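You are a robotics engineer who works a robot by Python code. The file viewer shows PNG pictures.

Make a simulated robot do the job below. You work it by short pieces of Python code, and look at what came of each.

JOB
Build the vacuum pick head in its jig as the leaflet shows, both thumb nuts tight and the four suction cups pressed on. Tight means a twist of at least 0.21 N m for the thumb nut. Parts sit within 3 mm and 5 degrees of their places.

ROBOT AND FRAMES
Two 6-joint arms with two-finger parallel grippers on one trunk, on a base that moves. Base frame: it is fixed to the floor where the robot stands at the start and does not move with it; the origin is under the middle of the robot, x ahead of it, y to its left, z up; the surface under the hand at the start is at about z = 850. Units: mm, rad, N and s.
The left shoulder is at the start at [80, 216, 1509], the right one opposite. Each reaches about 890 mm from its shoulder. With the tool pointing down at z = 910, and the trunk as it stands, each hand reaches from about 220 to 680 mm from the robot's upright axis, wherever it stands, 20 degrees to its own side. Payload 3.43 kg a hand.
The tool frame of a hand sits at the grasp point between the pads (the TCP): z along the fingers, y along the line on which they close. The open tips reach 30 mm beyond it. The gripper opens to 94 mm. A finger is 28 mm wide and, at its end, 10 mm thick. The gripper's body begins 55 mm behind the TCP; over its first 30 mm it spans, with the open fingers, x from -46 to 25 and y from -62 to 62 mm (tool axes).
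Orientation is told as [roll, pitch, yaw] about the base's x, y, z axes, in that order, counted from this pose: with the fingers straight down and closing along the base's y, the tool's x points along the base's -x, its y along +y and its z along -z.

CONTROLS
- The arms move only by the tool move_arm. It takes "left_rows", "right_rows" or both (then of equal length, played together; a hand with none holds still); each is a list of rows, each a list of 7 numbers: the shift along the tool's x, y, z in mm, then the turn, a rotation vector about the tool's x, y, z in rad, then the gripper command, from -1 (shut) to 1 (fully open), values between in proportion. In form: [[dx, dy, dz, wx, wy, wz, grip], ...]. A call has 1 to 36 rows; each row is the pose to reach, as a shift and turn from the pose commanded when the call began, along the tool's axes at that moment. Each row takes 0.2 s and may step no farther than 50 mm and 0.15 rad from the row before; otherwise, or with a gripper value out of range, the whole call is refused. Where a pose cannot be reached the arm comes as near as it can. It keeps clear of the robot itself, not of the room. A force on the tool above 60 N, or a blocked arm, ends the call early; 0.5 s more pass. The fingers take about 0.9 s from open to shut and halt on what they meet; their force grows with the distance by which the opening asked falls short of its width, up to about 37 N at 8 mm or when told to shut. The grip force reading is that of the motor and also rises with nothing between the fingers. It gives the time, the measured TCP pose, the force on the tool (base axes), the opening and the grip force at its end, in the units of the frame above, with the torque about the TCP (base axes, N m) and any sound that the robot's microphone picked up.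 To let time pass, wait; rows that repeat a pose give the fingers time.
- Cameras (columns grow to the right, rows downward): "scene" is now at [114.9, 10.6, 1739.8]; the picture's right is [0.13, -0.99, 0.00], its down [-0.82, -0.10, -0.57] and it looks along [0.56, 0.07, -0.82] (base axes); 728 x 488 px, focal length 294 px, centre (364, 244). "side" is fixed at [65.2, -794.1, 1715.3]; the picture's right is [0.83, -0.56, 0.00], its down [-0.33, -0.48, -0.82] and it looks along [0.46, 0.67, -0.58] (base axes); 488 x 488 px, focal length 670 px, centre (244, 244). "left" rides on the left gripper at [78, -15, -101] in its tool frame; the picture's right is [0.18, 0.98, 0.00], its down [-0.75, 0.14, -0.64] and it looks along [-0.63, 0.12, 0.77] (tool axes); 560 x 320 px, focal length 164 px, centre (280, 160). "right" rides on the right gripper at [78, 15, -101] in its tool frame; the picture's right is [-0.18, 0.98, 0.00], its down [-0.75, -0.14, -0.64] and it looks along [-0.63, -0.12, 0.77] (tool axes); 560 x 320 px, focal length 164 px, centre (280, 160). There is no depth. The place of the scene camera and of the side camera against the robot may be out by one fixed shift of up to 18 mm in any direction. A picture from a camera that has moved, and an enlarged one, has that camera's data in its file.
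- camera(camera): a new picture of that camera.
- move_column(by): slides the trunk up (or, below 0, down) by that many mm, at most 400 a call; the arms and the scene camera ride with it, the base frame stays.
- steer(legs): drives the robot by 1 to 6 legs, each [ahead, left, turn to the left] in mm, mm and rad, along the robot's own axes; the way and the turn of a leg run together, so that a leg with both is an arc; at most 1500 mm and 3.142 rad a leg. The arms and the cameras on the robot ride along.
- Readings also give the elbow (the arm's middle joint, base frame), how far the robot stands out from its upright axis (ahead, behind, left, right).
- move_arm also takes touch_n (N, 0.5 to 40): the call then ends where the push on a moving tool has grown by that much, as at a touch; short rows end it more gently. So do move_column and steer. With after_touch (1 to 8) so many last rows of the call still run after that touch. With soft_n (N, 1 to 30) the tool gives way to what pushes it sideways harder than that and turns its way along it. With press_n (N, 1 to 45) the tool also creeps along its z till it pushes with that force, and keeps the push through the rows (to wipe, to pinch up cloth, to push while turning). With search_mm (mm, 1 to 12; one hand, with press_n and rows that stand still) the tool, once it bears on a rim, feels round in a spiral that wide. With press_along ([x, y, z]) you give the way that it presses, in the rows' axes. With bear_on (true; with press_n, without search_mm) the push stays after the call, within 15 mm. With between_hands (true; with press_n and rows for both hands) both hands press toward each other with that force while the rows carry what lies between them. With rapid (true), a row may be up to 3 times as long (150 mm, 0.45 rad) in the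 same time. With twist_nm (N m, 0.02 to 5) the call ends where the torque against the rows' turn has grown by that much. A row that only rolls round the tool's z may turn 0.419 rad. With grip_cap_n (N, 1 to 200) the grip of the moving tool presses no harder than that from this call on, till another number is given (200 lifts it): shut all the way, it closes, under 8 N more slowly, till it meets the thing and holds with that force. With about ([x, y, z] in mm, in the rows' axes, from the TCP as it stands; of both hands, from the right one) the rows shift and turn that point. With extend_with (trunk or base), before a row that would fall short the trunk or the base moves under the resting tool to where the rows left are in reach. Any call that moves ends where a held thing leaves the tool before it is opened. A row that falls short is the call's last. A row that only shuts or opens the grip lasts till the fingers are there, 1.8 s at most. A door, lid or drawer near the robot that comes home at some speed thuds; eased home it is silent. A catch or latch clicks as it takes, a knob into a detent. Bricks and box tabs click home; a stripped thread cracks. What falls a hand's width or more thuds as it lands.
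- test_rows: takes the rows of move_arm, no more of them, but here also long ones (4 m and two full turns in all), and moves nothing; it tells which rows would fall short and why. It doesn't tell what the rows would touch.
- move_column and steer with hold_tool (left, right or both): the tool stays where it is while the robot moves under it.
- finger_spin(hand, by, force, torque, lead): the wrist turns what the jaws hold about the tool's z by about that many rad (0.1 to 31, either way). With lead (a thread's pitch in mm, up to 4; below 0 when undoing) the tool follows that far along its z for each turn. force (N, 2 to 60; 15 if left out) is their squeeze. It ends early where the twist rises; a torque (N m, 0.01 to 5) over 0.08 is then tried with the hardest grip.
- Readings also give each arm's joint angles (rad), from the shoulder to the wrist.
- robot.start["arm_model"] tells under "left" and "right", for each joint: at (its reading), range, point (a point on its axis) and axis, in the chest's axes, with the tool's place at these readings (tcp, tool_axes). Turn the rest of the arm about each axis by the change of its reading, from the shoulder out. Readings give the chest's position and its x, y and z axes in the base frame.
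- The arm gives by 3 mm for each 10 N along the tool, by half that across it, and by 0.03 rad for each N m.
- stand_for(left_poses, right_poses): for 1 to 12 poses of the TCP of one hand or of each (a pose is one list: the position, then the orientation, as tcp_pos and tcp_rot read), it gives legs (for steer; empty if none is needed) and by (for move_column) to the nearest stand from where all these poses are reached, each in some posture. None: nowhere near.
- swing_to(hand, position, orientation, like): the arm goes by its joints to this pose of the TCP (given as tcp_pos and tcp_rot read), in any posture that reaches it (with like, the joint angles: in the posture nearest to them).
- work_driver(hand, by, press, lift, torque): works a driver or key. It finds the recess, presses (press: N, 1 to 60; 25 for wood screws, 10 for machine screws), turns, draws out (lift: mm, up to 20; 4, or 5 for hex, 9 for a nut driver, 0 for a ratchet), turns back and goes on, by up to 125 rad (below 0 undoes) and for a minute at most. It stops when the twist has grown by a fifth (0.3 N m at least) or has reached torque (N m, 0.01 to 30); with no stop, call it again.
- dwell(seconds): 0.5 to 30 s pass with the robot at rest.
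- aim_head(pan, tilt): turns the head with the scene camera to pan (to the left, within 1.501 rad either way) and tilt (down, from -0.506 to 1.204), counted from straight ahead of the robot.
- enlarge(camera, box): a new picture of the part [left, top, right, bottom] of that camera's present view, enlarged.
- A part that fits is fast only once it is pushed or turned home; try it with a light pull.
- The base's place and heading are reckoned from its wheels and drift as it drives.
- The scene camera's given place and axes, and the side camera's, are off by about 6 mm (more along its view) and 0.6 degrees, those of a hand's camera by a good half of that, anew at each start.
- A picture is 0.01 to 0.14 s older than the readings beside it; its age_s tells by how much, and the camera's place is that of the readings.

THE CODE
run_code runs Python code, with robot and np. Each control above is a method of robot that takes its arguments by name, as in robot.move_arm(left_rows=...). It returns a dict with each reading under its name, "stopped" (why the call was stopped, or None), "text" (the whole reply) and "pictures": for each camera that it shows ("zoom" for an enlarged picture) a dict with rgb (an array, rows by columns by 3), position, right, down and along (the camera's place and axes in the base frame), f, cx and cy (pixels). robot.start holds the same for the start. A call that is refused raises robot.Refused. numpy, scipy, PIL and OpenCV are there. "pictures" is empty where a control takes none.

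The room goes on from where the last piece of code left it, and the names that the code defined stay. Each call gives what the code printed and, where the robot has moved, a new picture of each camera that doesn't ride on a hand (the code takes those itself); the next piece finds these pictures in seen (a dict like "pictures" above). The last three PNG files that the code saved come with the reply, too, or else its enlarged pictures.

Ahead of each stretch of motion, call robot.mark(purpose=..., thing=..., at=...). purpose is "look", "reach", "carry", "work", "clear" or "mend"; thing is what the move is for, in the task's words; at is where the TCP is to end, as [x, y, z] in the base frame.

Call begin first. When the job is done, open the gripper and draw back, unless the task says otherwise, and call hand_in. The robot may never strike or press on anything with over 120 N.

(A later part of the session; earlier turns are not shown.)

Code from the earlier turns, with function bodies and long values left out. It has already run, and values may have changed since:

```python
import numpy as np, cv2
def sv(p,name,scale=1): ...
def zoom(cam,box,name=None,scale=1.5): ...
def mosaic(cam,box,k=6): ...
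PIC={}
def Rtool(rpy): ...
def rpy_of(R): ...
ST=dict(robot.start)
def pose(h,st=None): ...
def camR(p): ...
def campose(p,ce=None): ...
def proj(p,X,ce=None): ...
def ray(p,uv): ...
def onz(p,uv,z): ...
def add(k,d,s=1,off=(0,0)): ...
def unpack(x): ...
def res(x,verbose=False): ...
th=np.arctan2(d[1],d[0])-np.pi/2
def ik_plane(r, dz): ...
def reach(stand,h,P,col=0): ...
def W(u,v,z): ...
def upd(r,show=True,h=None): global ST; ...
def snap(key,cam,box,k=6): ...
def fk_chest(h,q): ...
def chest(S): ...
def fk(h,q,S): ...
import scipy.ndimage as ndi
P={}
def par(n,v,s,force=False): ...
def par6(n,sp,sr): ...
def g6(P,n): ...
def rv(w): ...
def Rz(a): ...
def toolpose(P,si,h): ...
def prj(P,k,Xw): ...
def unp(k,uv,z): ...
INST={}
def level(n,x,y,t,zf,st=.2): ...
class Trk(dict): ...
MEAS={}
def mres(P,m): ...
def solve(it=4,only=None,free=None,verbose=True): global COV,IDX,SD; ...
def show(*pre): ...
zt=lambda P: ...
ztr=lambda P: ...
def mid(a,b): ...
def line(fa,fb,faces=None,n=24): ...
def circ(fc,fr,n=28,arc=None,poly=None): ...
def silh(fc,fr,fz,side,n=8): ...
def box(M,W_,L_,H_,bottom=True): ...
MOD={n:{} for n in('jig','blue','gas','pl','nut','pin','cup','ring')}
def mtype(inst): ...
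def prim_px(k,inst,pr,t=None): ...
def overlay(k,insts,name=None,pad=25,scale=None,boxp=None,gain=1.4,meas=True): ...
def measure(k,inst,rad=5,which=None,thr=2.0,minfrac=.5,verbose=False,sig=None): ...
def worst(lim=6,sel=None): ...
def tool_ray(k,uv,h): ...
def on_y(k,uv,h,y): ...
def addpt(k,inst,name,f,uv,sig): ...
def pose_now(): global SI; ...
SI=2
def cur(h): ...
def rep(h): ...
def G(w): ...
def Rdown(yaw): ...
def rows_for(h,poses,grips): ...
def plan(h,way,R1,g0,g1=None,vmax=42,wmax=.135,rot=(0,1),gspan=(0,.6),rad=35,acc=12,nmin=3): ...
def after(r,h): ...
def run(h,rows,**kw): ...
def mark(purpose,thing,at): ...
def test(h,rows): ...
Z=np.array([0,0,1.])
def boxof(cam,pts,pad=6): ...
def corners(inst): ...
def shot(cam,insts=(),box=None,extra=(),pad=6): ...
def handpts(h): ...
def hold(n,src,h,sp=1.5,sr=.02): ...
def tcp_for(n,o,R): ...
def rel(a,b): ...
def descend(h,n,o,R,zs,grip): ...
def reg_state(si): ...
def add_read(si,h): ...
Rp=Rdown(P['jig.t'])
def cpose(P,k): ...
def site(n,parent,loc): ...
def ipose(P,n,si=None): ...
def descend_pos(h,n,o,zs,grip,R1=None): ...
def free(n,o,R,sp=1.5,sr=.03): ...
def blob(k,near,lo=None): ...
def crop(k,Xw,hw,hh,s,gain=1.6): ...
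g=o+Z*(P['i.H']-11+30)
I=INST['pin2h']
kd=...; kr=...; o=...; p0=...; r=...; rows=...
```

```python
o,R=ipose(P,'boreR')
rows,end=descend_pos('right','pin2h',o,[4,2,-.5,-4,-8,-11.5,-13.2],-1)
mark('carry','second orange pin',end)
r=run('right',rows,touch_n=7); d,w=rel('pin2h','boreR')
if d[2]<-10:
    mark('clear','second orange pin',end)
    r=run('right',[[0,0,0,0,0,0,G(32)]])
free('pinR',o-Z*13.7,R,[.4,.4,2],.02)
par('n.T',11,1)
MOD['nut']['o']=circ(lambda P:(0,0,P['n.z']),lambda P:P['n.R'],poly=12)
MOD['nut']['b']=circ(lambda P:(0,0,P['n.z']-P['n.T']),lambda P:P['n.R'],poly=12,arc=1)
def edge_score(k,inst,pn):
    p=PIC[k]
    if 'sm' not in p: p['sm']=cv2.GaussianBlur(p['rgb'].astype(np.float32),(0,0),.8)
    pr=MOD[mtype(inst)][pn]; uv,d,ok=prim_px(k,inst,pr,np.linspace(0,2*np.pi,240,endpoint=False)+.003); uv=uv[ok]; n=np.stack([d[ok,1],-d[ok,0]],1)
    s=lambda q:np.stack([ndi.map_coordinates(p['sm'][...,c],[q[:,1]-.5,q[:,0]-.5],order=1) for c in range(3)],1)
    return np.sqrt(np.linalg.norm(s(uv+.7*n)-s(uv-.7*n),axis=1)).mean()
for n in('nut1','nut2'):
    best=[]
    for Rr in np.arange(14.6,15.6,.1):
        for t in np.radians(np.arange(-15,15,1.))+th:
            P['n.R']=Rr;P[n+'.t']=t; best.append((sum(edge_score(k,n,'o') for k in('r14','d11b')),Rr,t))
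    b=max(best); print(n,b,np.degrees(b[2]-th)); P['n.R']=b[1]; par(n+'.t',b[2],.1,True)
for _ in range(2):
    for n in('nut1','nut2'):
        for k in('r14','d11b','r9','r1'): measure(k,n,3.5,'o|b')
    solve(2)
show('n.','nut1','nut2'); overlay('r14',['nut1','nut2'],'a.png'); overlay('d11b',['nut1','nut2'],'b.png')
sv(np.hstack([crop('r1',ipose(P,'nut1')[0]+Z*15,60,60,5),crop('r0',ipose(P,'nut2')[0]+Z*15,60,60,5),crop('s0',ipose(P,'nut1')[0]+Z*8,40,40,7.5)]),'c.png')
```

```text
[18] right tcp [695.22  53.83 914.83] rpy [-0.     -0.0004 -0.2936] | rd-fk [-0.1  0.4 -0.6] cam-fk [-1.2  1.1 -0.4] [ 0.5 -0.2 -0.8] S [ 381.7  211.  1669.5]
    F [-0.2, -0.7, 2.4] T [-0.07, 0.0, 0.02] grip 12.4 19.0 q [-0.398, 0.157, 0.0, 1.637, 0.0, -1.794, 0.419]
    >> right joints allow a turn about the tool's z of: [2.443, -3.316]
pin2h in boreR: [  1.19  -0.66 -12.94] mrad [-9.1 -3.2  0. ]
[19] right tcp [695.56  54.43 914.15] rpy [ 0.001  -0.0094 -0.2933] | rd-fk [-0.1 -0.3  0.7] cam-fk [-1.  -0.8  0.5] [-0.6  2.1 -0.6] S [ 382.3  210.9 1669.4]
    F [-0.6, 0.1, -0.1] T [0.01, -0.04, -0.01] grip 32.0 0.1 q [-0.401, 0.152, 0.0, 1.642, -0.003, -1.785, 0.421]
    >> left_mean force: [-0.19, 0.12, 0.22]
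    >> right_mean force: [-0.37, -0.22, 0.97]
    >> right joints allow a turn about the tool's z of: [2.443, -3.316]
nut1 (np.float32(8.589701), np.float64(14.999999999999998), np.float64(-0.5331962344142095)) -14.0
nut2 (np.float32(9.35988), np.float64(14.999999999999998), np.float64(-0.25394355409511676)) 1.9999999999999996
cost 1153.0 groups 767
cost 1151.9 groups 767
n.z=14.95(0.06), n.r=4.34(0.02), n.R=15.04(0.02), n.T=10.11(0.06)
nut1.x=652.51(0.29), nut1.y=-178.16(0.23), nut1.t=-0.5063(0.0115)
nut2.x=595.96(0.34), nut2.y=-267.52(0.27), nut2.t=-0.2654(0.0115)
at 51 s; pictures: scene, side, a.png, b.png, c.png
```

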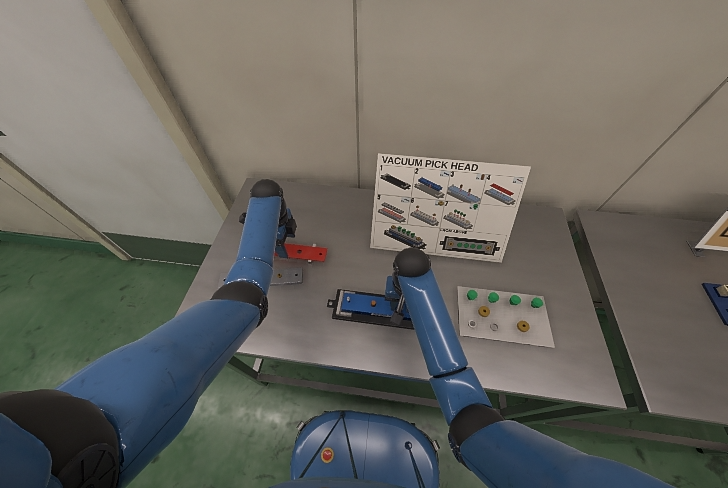

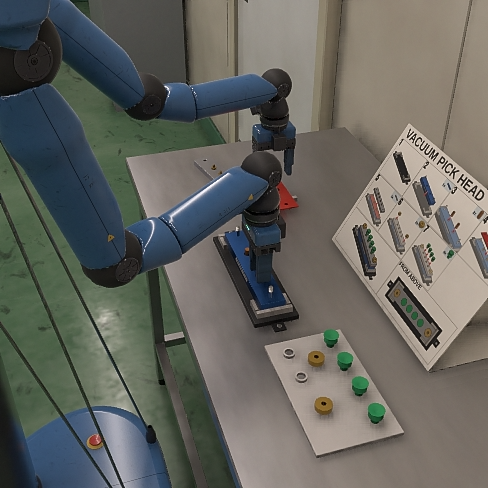

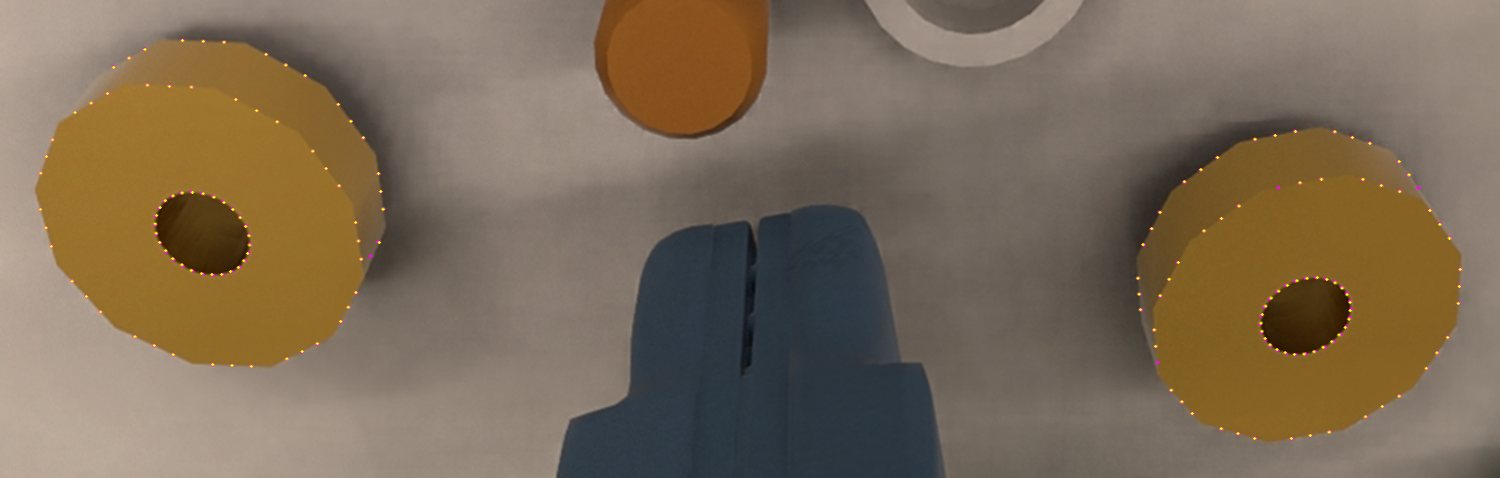

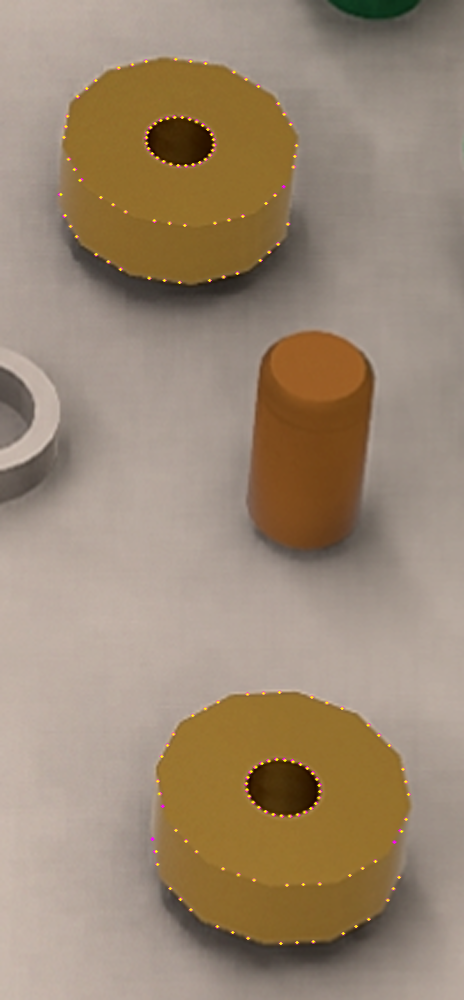

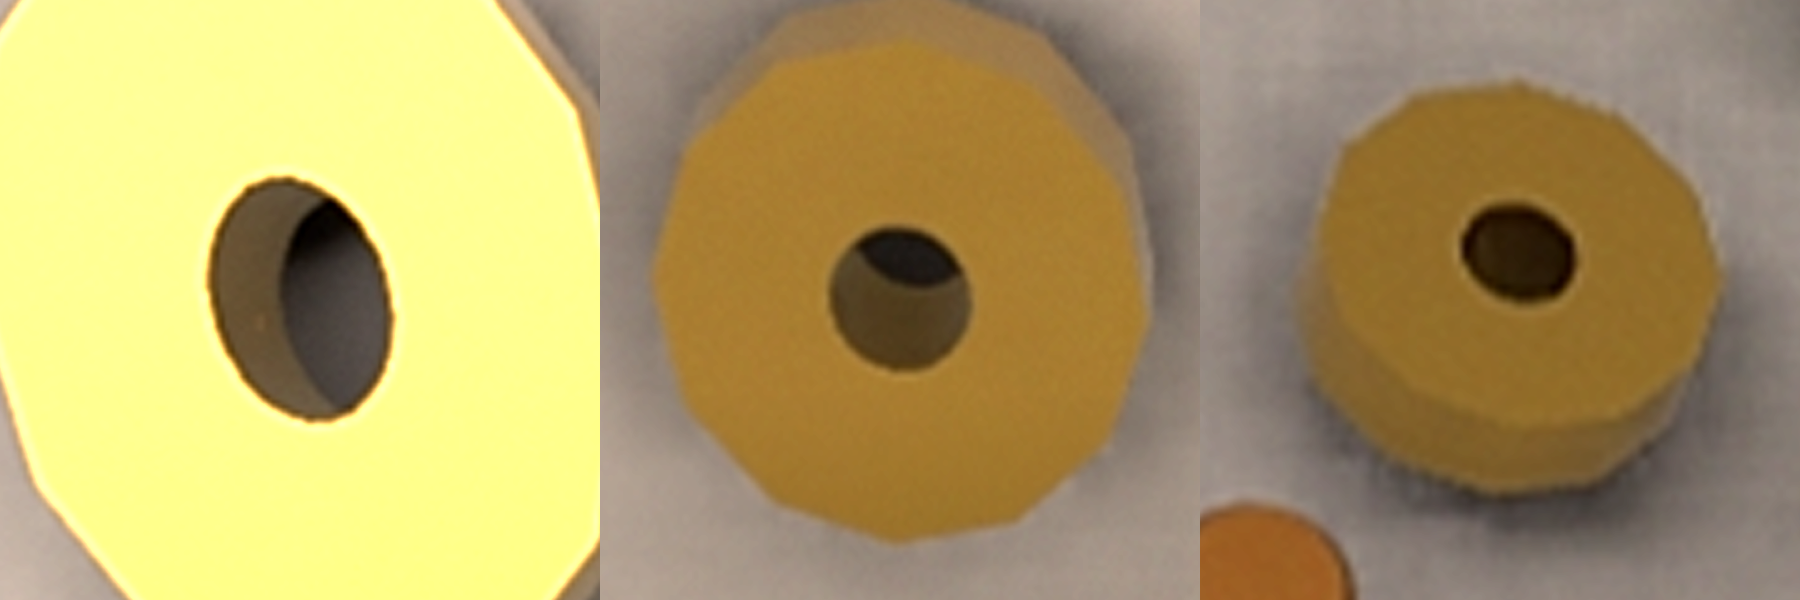

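```python
o,R=ipose(P,'nut1'); pre=o+Z*(P['n.z']+30+22); p0,_=cur('right'); zc=956
rows=plan('right',[np.r_[p0[:2],zc],np.r_[pre[:2],zc],pre],Rdown(P['nut1.t']+np.pi/12),G(32),G(46),gspan=(.25,.8),rad=28,acc=10)
mark('reach','first thumb nut',pre)
r=run('right',rows); print(pre)
o,R=ipose(P,'blue2'); level('blue3',o[0],o[1],P['blue2.t'],lambda P:P['z0']+P['j.h'])
kr=shot('right',box=[170,0,560,190]); ks=shot('scene',['jig','blue3','gas0']); kd=shot('side',['jig','blue3','gas0']); kl=shot('left',box=[60,0,400,200])
for rad in (12,6,3):
    measure(kr,'blue3',rad,'tl-10|te-1'+('|st-1' if rad<7 else ''));measure(kr,'jig',rad,'e[ob]-1|s[ob]-1-1')
    for i in('nut1','nut2','ring1','ring2'): measure(kr,i,min(rad,8),'h|i|o')
    measure(kl,'gas0',min(rad,6),'tl.*|h.*');measure(kl,'pl0',min(rad,6),'tl-1.*|te-1|bt[01]')
    measure(ks,'blue3',3,'t.*|st.*');measure(ks,'jig',3,'eo.*|s[ob].*-1');measure(ks,'gas0',3,'s-1')
    measure(kd,'blue3',3,'te.*|st.*');measure(kd,'gas0',3);measure(kd,'jig',3,'e[ob]-1|s[ob]-1-1')
    if rad<7: measure(kr,'pinR',rad+2,'t')
    solve(2)
worst(6,sel=lambda k:k[0] in(ks,kd,kl,kr)); rel('blue3','jig'); rel('pinR','blue3'); rel('gas0','Tl')
overlay(kr,['blue3','jig','nut1','pinR','pinL'],'a.png');overlay(ks,['blue3','pinR','pinL'],'b.png');overlay(kd,['gas0','blue3'],'c.png',pad=60)
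```

```text
[20] right tcp [ 653.01 -178.02  924.24] rpy [-0.0001  0.0082 -0.2401] | rd-fk [ 0.2 -0.3  0.9] cam-fk [ 0.  -0.2  1. ] [-0.2 -1.3 -0.1] S [ 382.2  210.8 1669.4]
    F [-0.1, -0.5, 0.0] T [-0.04, 0.04, 0.01] grip 44.7 0.1 q [0.185, 0.155, 0.0, 1.67, -0.002, -1.833, -0.218]
    >> right joints allow a turn about the tool's z of: [3.142, -2.793]
[ 652.51  -178.164  924.183]
cost 1229.6 groups 817
cost 1195.6 groups 818
cost 1195.8 groups 818
('d20', 'blue3', 'st1') chi2 13.5 mean -0.3; 
blue3 in jig: [ 0.61 -0.3  12.02] mrad [0.  0.  0.3]
pinR in blue3: [ -0.12 -37.96   7.98] mrad [0.  0.  0.5]
gas0 in Tl: [ 1.78 -2.25 53.72] mrad [2223.3 2218.3    1.5]
at 53 s; pictures: scene, side, a.png, b.png, c.png
```

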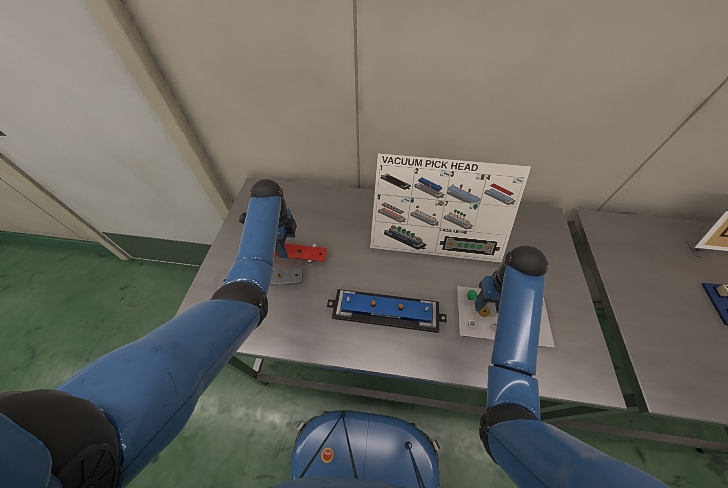

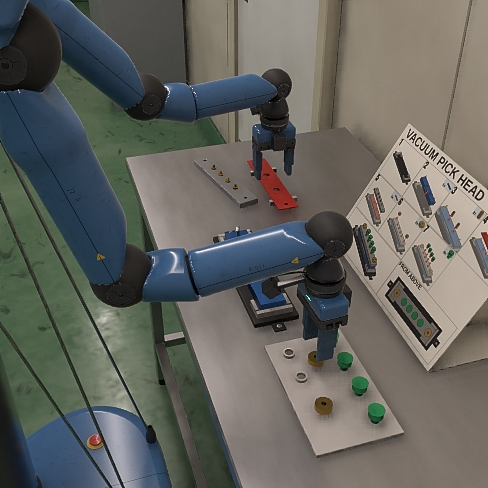

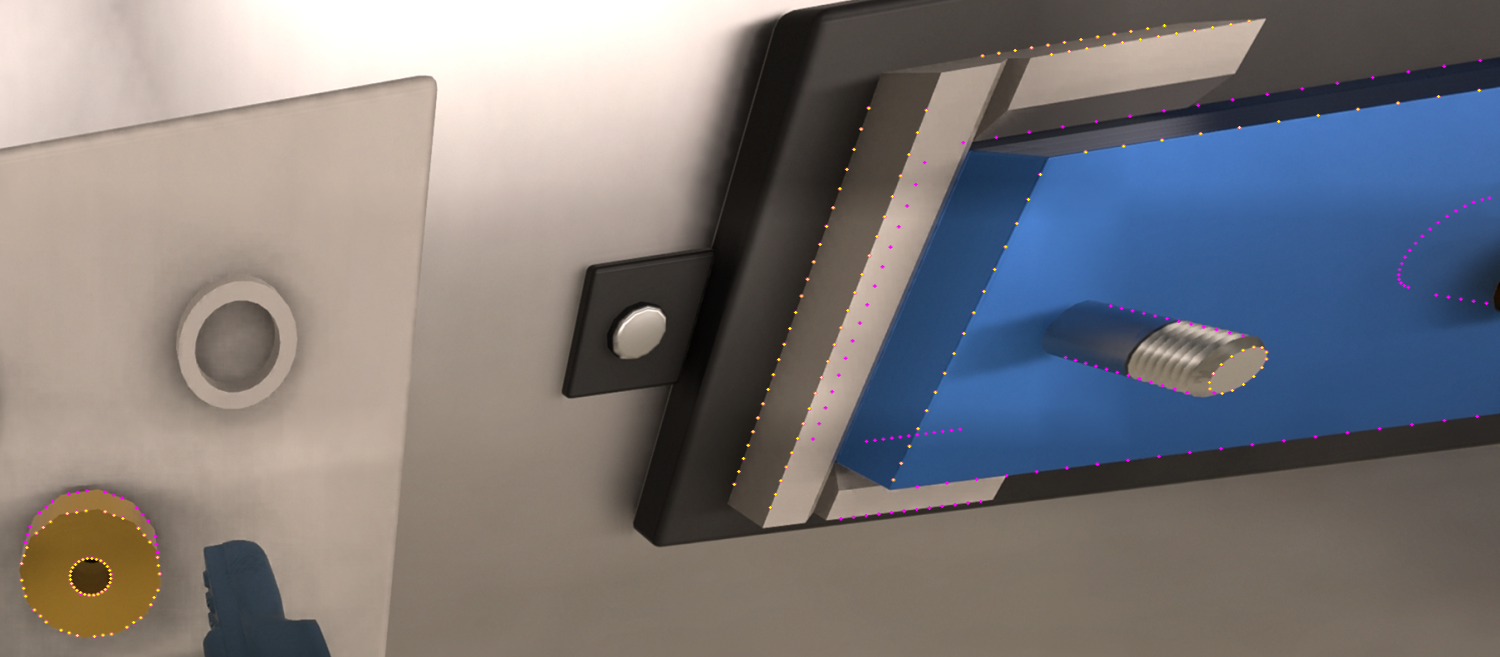

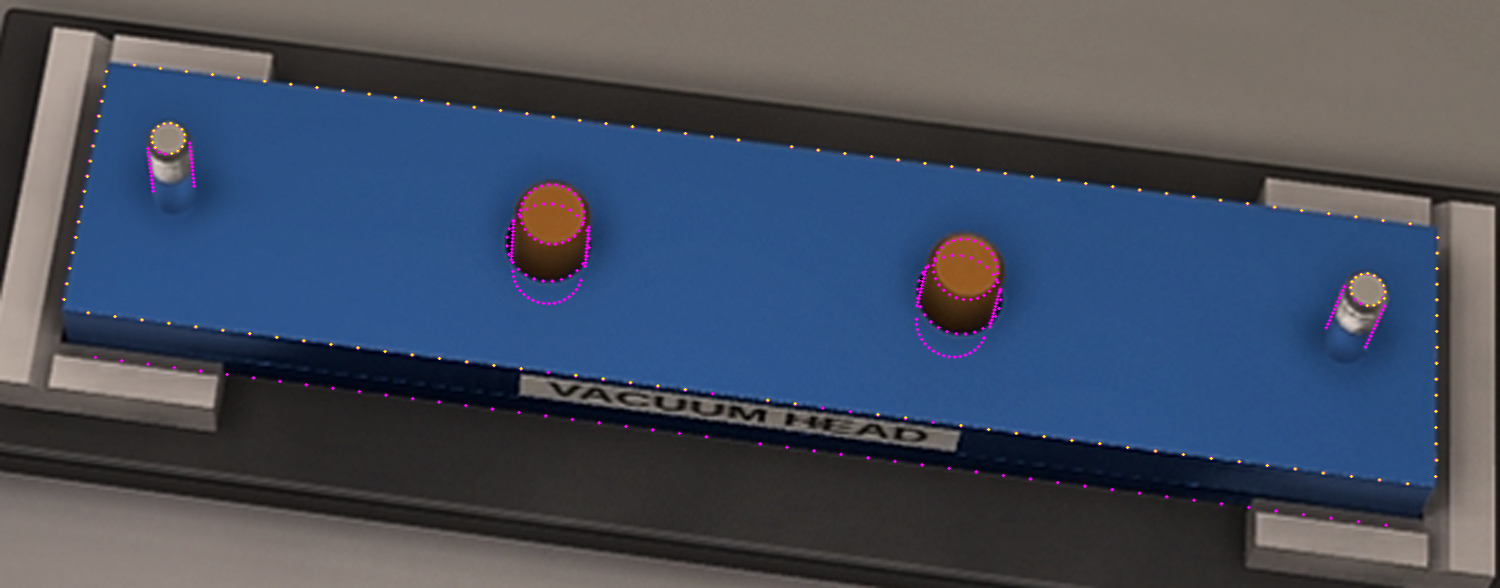

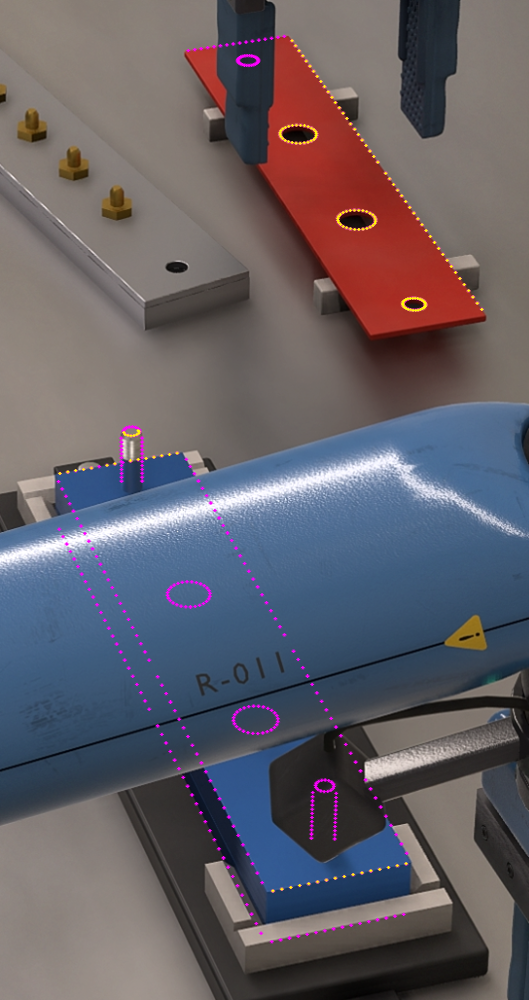

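```python
og,Rg=ipose(P,'gas0'); g=og+Z*(30-4)
mark('reach','red gasket',g)
rows=plan('left',[g],Rdown(P['gas0.t']-np.pi/2),G(68),G(62),acc=8)
r=run('left',rows); print(g)
kl=shot('left',box=[170,0,400,190])
for rad in (14,7,4):
    measure(kl,'gas0',rad,'tl.*|h.*'); solve(2)
d,w=rel('gas0','Tl'); rep('left'); overlay(kl,['gas0'],'a.png',pad=300)
```

```text
[21] left tcp [947.31 367.38 887.05] rpy [-0.0001 -0.     -1.8625] | rd-fk [1.3 0.1 0. ] cam-fk [ 0.9 -0.2  0.2] [ 2.2 -0.3 -0.8] S [ 382.2  210.8 1669.4]
    F [0.2, -0.1, -0.5] T [0.0, -0.05, -0.01] grip 61.9 0.2 q [0.18, 0.593, 0.0, 0.887, 0.0, -1.48, -1.77]
    >> left joints allow a turn about the tool's z of: [1.222, -4.712]
[948.248 366.897 887.156]
cost 1201.8 groups 824
cost 1199.4 groups 824
cost 1199.4 groups 824
gas0 in Tl: [-0.06  0.38 26.58] mrad [2224.7 2218.1    0.6]
[21] left tcp [947.83 367.11 887.7 ] rpy [ 0.0002  0.0003 -1.8626] | rd-fk [1.3 0.1 0. ] cam-fk [ 0.9 -0.2  0.2] [ 2.2 -0.3 -0.8] S [ 382.2  210.8 1669.4]
    F [0.2, -0.1, -0.5] T [0.0, -0.05, -0.01] grip 61.9 0.2 q [0.18, 0.593, 0.0, 0.887, 0.0, -1.48, -1.77]
at 55 s; pictures: scene, side, a.png
```

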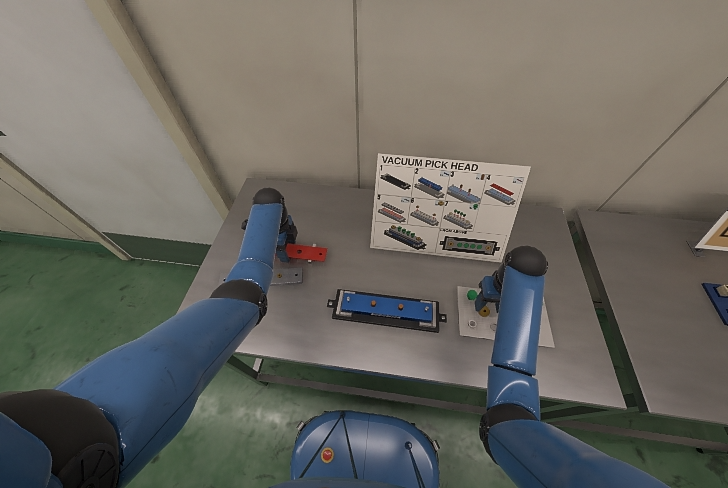

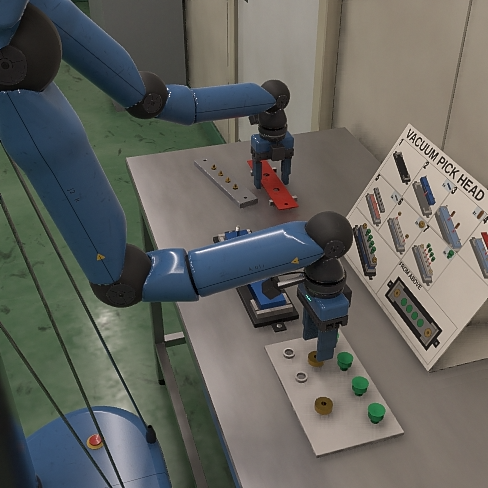

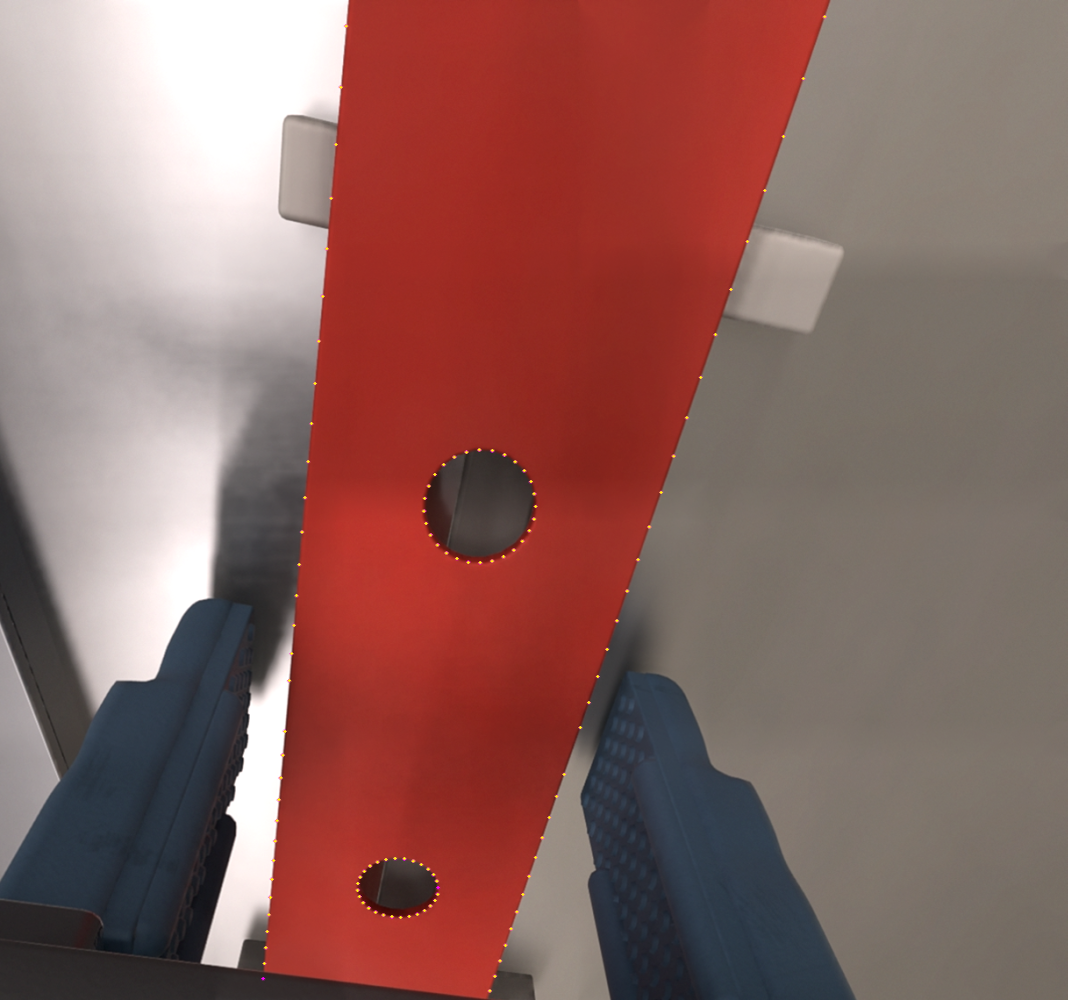

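```python
hold('gas1','gas0','left',1.2,.02); I=INST['gas1']; INST['gas1']=(I[0],I[1],I[2]*[1,0,1]-[0,0,.6],I[3])
mark('reach','red gasket',g)
r=run('left',[[0,.3,.6,0,0,0,G(62)],[0,.3,.6,0,0,0,-1]],grip_cap_n=16)
site('seat','blue3',lambda P:(0,0,P['b.H']))
if 45<ST['left_grip_width']<52 and not r['stopped']:
    o,R=ipose(P,'seat'); p1,R1=tcp_for('gas1',o+Z*31,R); p0,_=cur('left'); zc=962
    rows=plan('left',[np.r_[p0[:2],zc-8],np.r_[p1[:2],zc],p1],R1,-1,vmax=38,acc=9,rot=(.15,.85))
    mark('carry','red gasket',p1)
    r=run('left',rows)
    kl=shot('left',box=[170,0,400,190]); kr=shot('right',box=[360,0,560,190]); ks=shot('scene',['jig','gas1']); kd=shot('side',['jig','gas1'])
    overlay(kl,['gas1'],'a.png',pad=300);overlay(kr,['gas1','blue3'],'b.png');overlay(ks,['gas1','jig'],'c.png')
```

```text
[22] left tcp [948.73 367.31 886.95] rpy [ 0.     -0.     -1.8625] | rd-fk [ 0.8 -0.6  0.4] cam-fk [1.3 0.2 0.5] [ 0.9 -0.5  0.5] S [ 382.2  210.9 1669.4]
    F [0.4, -0.3, -0.4] T [0.01, -0.01, 0.01] grip 49.2 13.7 q [0.18, 0.599, 0.0, 0.876, 0.0, -1.475, -1.77]
    >> left joints allow a turn about the tool's z of: [1.222, -4.712]
[23] left tcp [704.49  90.74 939.1 ] rpy [-0.     -0.0001 -1.8625] | rd-fk [-0.4  0.7  0.5] cam-fk [ 1.4 -0.4 -0.4] [-0.2  0.5 -0.4] S [ 382.3  211.  1669.4]
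    F [0.2, 0.3, 0.1] T [-0.01, -0.01, 0.03] grip 49.1 13.5 q [-0.555, 0.258, 0.0, 1.578, 0.0, -1.836, -1.035]
    >> left joints allow a turn about the tool's z of: [1.92, -4.014]
at 60 s; pictures: scene, side, a.png, b.png, c.png
```

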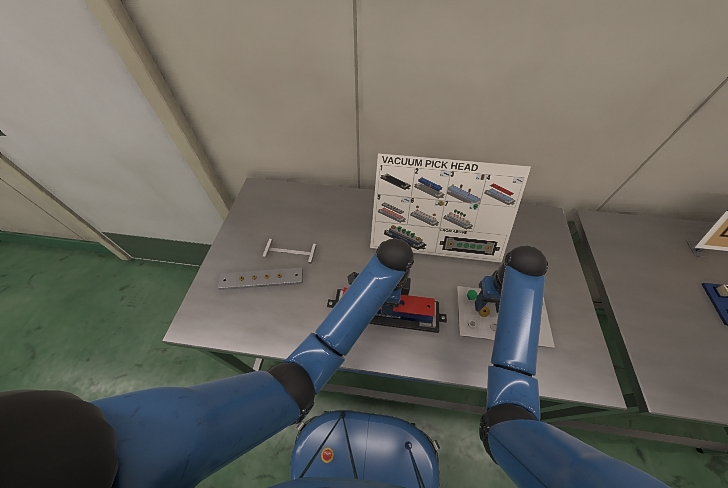

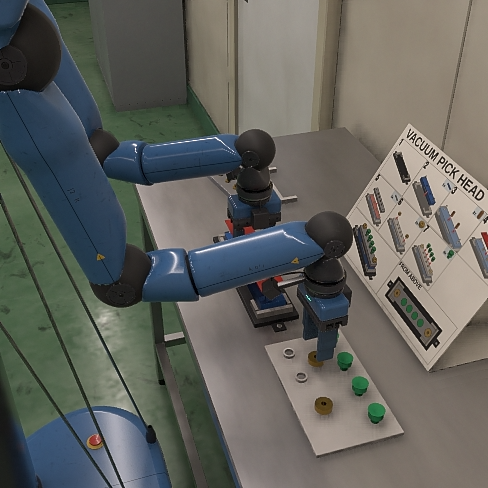

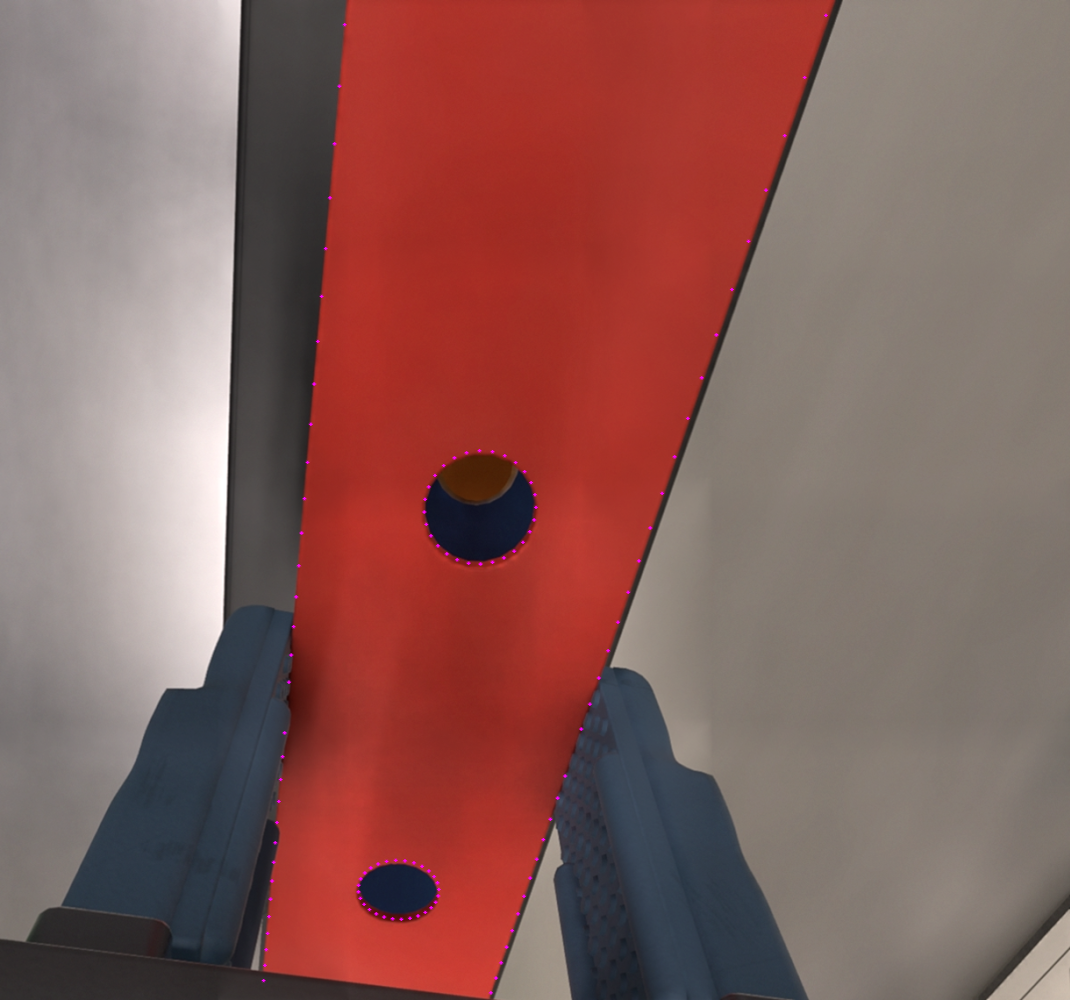

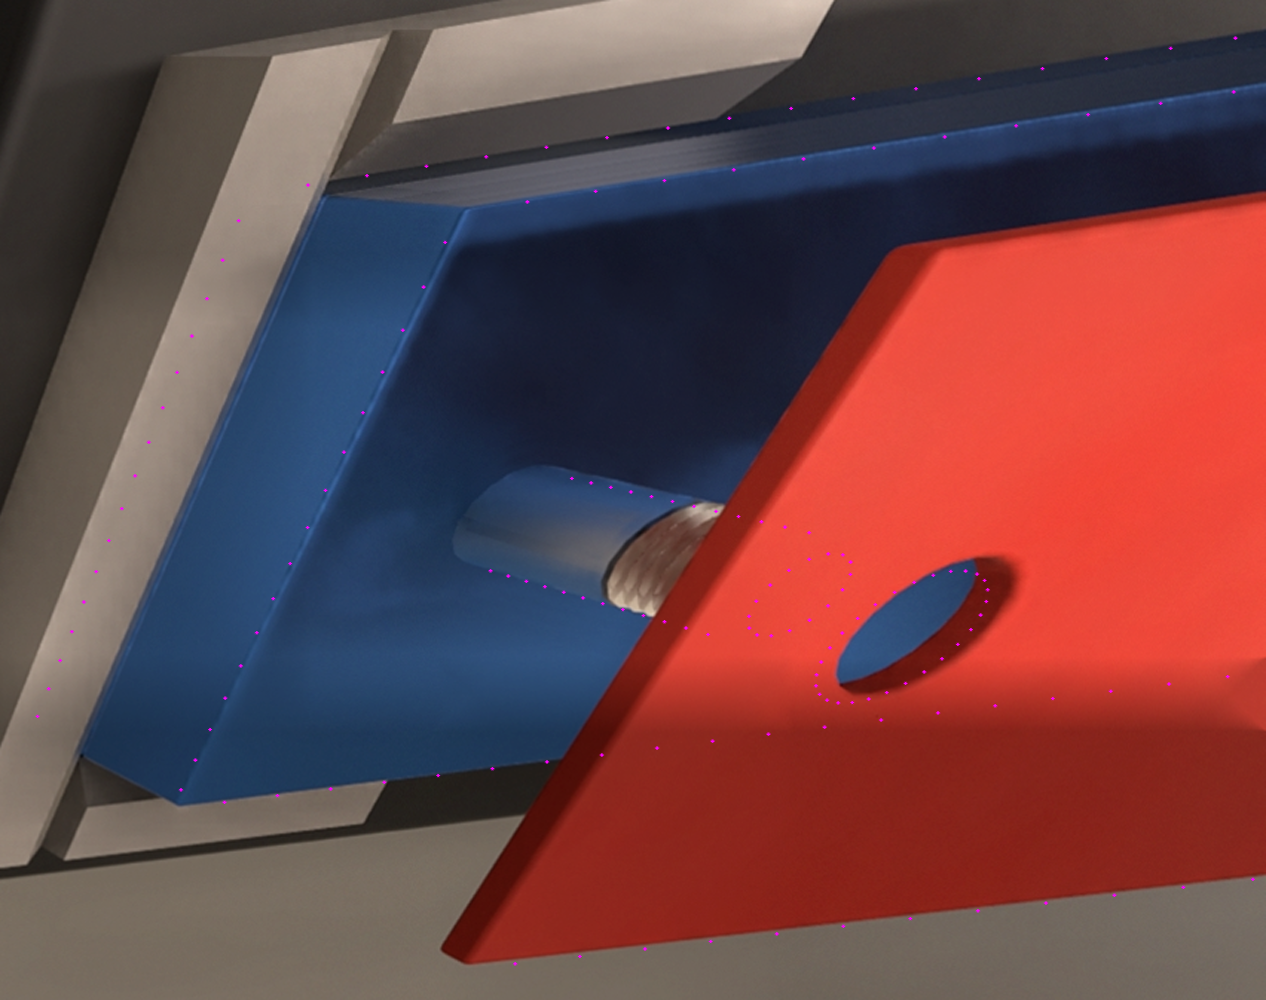

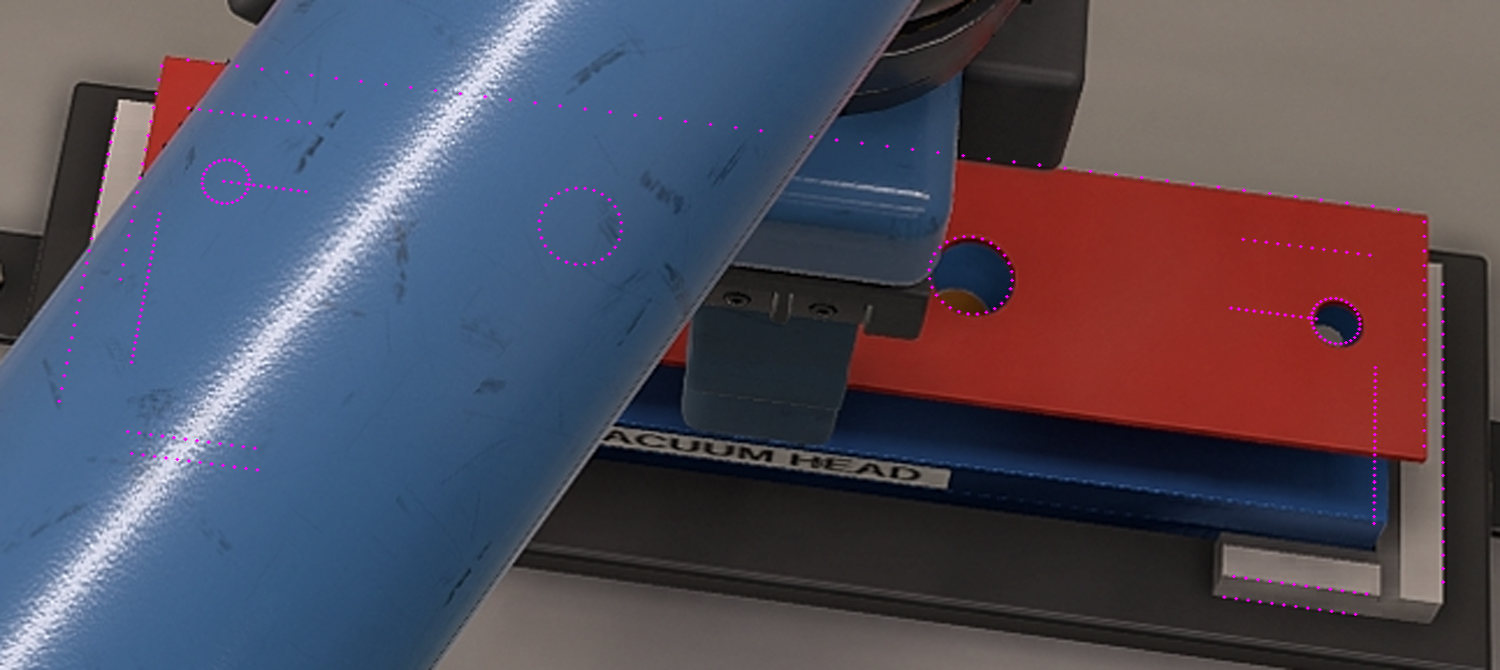

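```python
par('j.W',43,2)
for s in(1,-1):
    MOD['jig'][f'L{s}']=line(lambda P,s=s:(s*P['j.W'],20,P['j.h']-.8),lambda P,s=s:(s*P['j.W'],88,P['j.h']-.8),[(-s,0,0)],20)
    MOD['gas'][f'be{s}']=line(lambda P,s=s:(-P['g.W'],s*P['g.L'],P['g.T']-P['g.t']),lambda P,s=s:(P['g.W'],s*P['g.L'],P['g.T']-P['g.t']),[(0,s,0)],16)
    MOD['gas'][f'ne{s}']=line(lambda P,s=s:(-P['g.W'],s*P['g.L'],P['g.T']),lambda P,s=s:(P['g.W'],s*P['g.L'],P['g.T']),[(0,s,0)],16)
par('g.t',2.5,1)
MOD['gas']['bl-10']=line(lambda P:(-P['g.W'],-P['g.L'],P['g.T']-P['g.t']),lambda P:(-P['g.W'],-60,P['g.T']-P['g.t']),[(-1,0,0)],24)
oj,Rj=ipose(P,'jig')
im=PIC[kl]['rgb'].astype(float).mean(2)
for row in(100,400):
    x=np.argmin(np.diff(im[row,200:600]))+201; print(Rj.T@(unp(kl,(x,row),oj[2]+11.2)-oj))
par('j.W',-(Rj.T@(unp(kl,(x,row),oj[2]+11.2)-oj))[0],2,True)
for rad in (16,8,4,3):
    measure(kl,'gas1',min(rad,4),'tl.*|h.*');measure(kl,'jig',min(rad,6),'L.*',verbose=rad==3)
    measure(kr,'blue3',min(rad,6),'tl-10|te-1');measure(kr,'jig',min(rad,6),'e[ob]-1|s[ob]-1-1')
    measure(kr,'gas1',rad,'tl10|be-1'+('|ne-1|s-1|bl-10' if rad<9 else ''),verbose=rad==3)
    measure(ks,'gas1',3,'tl10|te-1|s-1|h-1');measure(ks,'jig',3,'eo.*|s[ob]-1-1',minfrac=.35)
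    solve(2)
worst(5,sel=lambda k:k[0] in(ks,kd,kl,kr)); show('g.','j.W','gas1',f'h.left.{SI}')
def ends(a,b):
    d,w=rel(a,b); print('   at left stud',(d+np.cross(w,[0,108,0])).round(2),'at right stud',(d+np.cross(w,[0,-108,0])).round(2)); return d,w
ends('gas1','seat'); overlay(kr,['gas1','blue3'],'b.png');overlay(kl,['pinL','gas1'],'a.png',boxp=[560,470,860,770])
```

```text
[-44.026  76.29   11.2  ]
[-43.938  38.89   11.2  ]
cost 1261.4 groups 847
cost 1260.3 groups 851
cost 1232.4 groups 851
l23 jig L1 20 / 20 off -0.0
l23 jig L-1 20 / 20 off -0.0
r23 gas1 tl10 11 / 11 off 0.4
r23 gas1 s-1 21 / 28 off -0.3
r23 gas1 be-1 16 / 16 off 0.1
r23 gas1 ne-1 15 / 16 off -0.5
r23 gas1 bl-10 7 / 7 off 0.2
cost 1231.7 groups 851
('r23', 'blue3', 'te-1') chi2 18.5 mean -2.1; 
g.z=14.98(0.09), g.T=3.0001(0.0100), g.L=124.92(0.08), g.W=24.89(0.03), g.r1=4.65(0.02), g.r2=8.00(0.01), g.t=2.44(0.07)
j.W=44.65(0.11)
gas1.0=-0.25(0.20), gas1.3=0.0008(0.0039), gas1.1=-0.11(0.06), gas1.4=0.0014(0.0019), gas1.2=-0.82(0.37), gas1.5=0.0018(0.0010)
h.left.23.0=-0.50(0.26), h.left.23.3=0.0020(0.0022), h.left.23.1=-0.09(0.21), h.left.23.4=0.0007(0.0023), h.left.23.2=0.15(0.31), h.left.23.5=-0.0002(0.0012)
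gas1 in seat: [ 0.21 -1.01 31.25] mrad [ 2.7  2.3 -2.1]
   at left stud [ 0.44 -1.01 31.55] at right stud [-0.02 -1.01 30.96]
at 60 s; pictures: b.png, a.png
```

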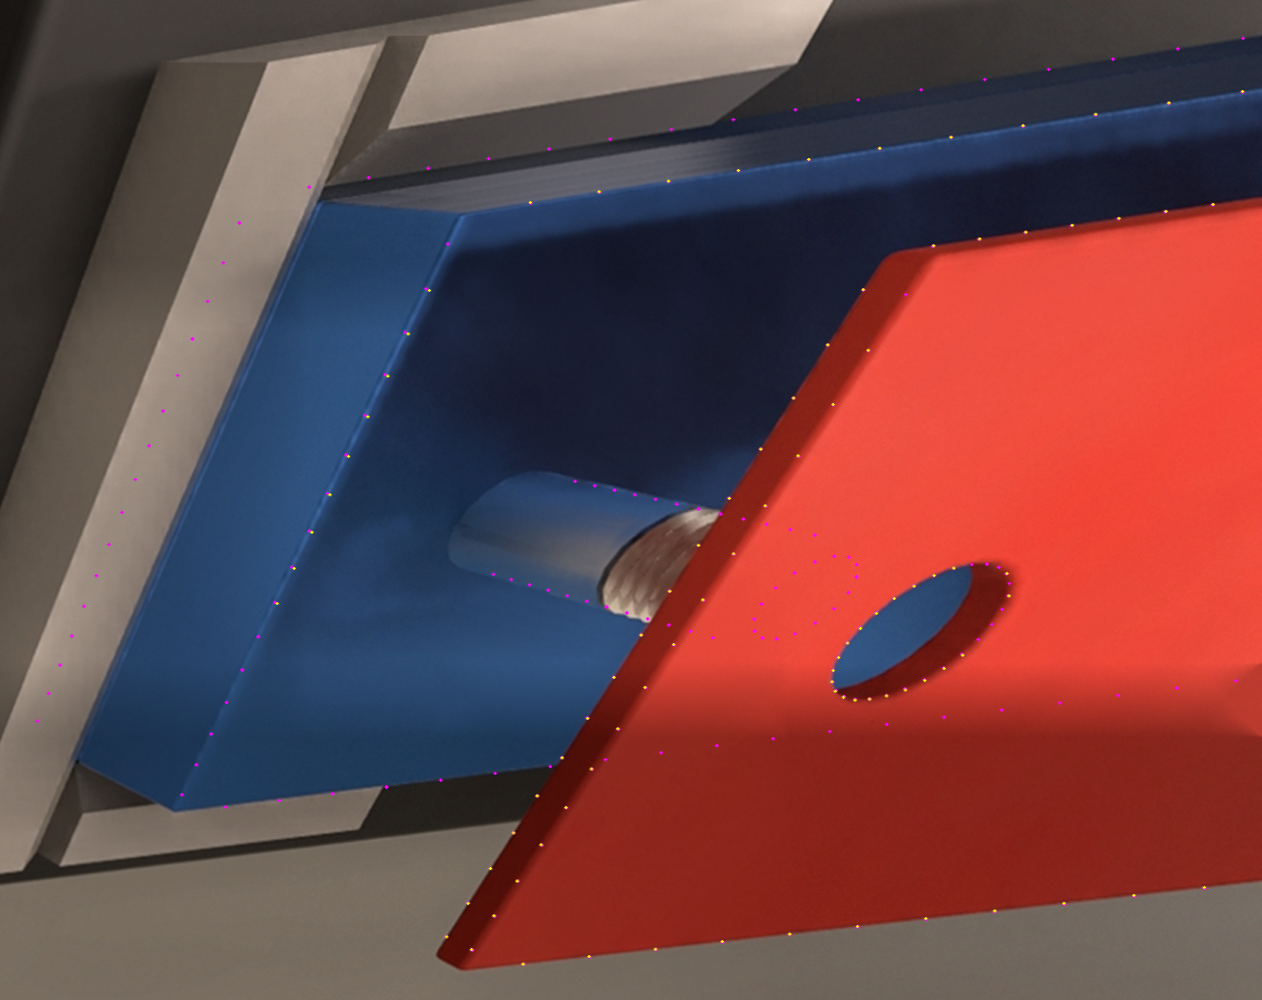

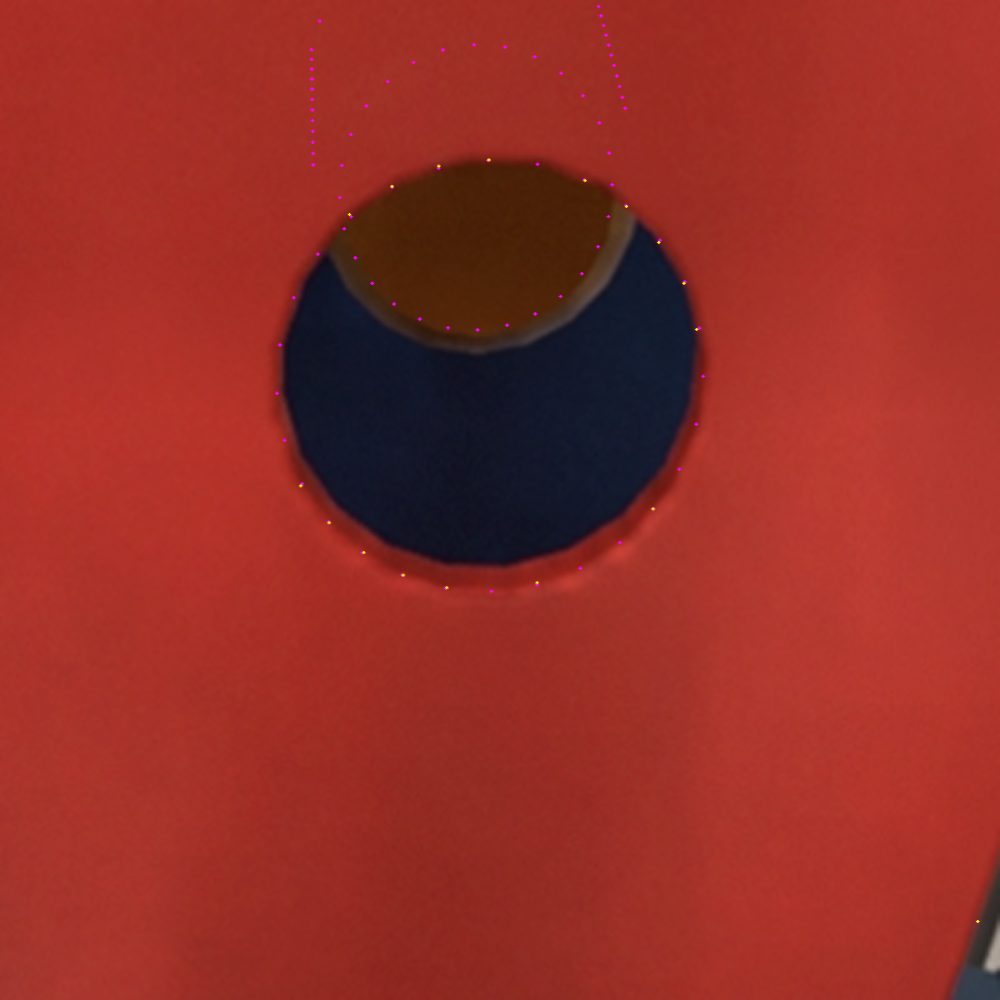

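```python
o,R=ipose(P,'seat')
rows,end=descend_pos('left','gas1',o+R@np.array([0,-.15,0]),[29,27,25.3,23.8,22,20],-1,R1=rv([0,0,.0015])@cur('left')[1])
mark('carry','red gasket',end-Z*15)
r=run('left',rows,touch_n=3)
kl=shot('left',box=[170,0,400,190]); kr=shot('right',box=[400,30,560,170])
for rad in (16,8,4):
    measure(kl,'gas1',min(rad,4),'tl.*');measure(kl,'jig',min(rad,8),'L.*')
    measure(kr,'jig',min(rad,6),'e[ob]-1|s[ob]-1-1')
    measure(kr,'gas1',rad,'tl10|be-1'+('|ne-1|bl-10' if rad<9 else ''))
    solve(2)
ends('gas1','seat'); worst(5,sel=lambda k:k[0] in(kl,kr)); overlay(kr,['gas1','blue3'],'b.png');overlay(kl,['pinL','pinR','gas1'],'a.png',pad=200)
```

```text
[24] left tcp [704.09  92.19 927.78] rpy [-0.0017  0.0012 -1.8625] | rd-fk [ 0.6 -0.2  0.1] cam-fk [ 0.9 -1.1  0.9] [-0.3 -2.2  1.1] S [ 382.1  210.7 1669.4]
    F [-0.1, 0.5, -1.1] T [-0.02, -0.02, -0.01] grip 49.1 13.6 q [-0.553, 0.251, 0.0, 1.552, 0.0, -1.805, -1.037]
    >> left joints allow a turn about the tool's z of: [1.92, -4.014]
cost 1242.7 groups 861
cost 1251.8 groups 863
cost 1249.9 groups 863
gas1 in seat: [-0.19  0.29 19.78] mrad [ 3.1  2.1 -3.1]
   at left stud [ 0.14  0.29 20.11] at right stud [-0.53  0.29 19.45]
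at 61 s; pictures: scene, side, b.png, a.png
```

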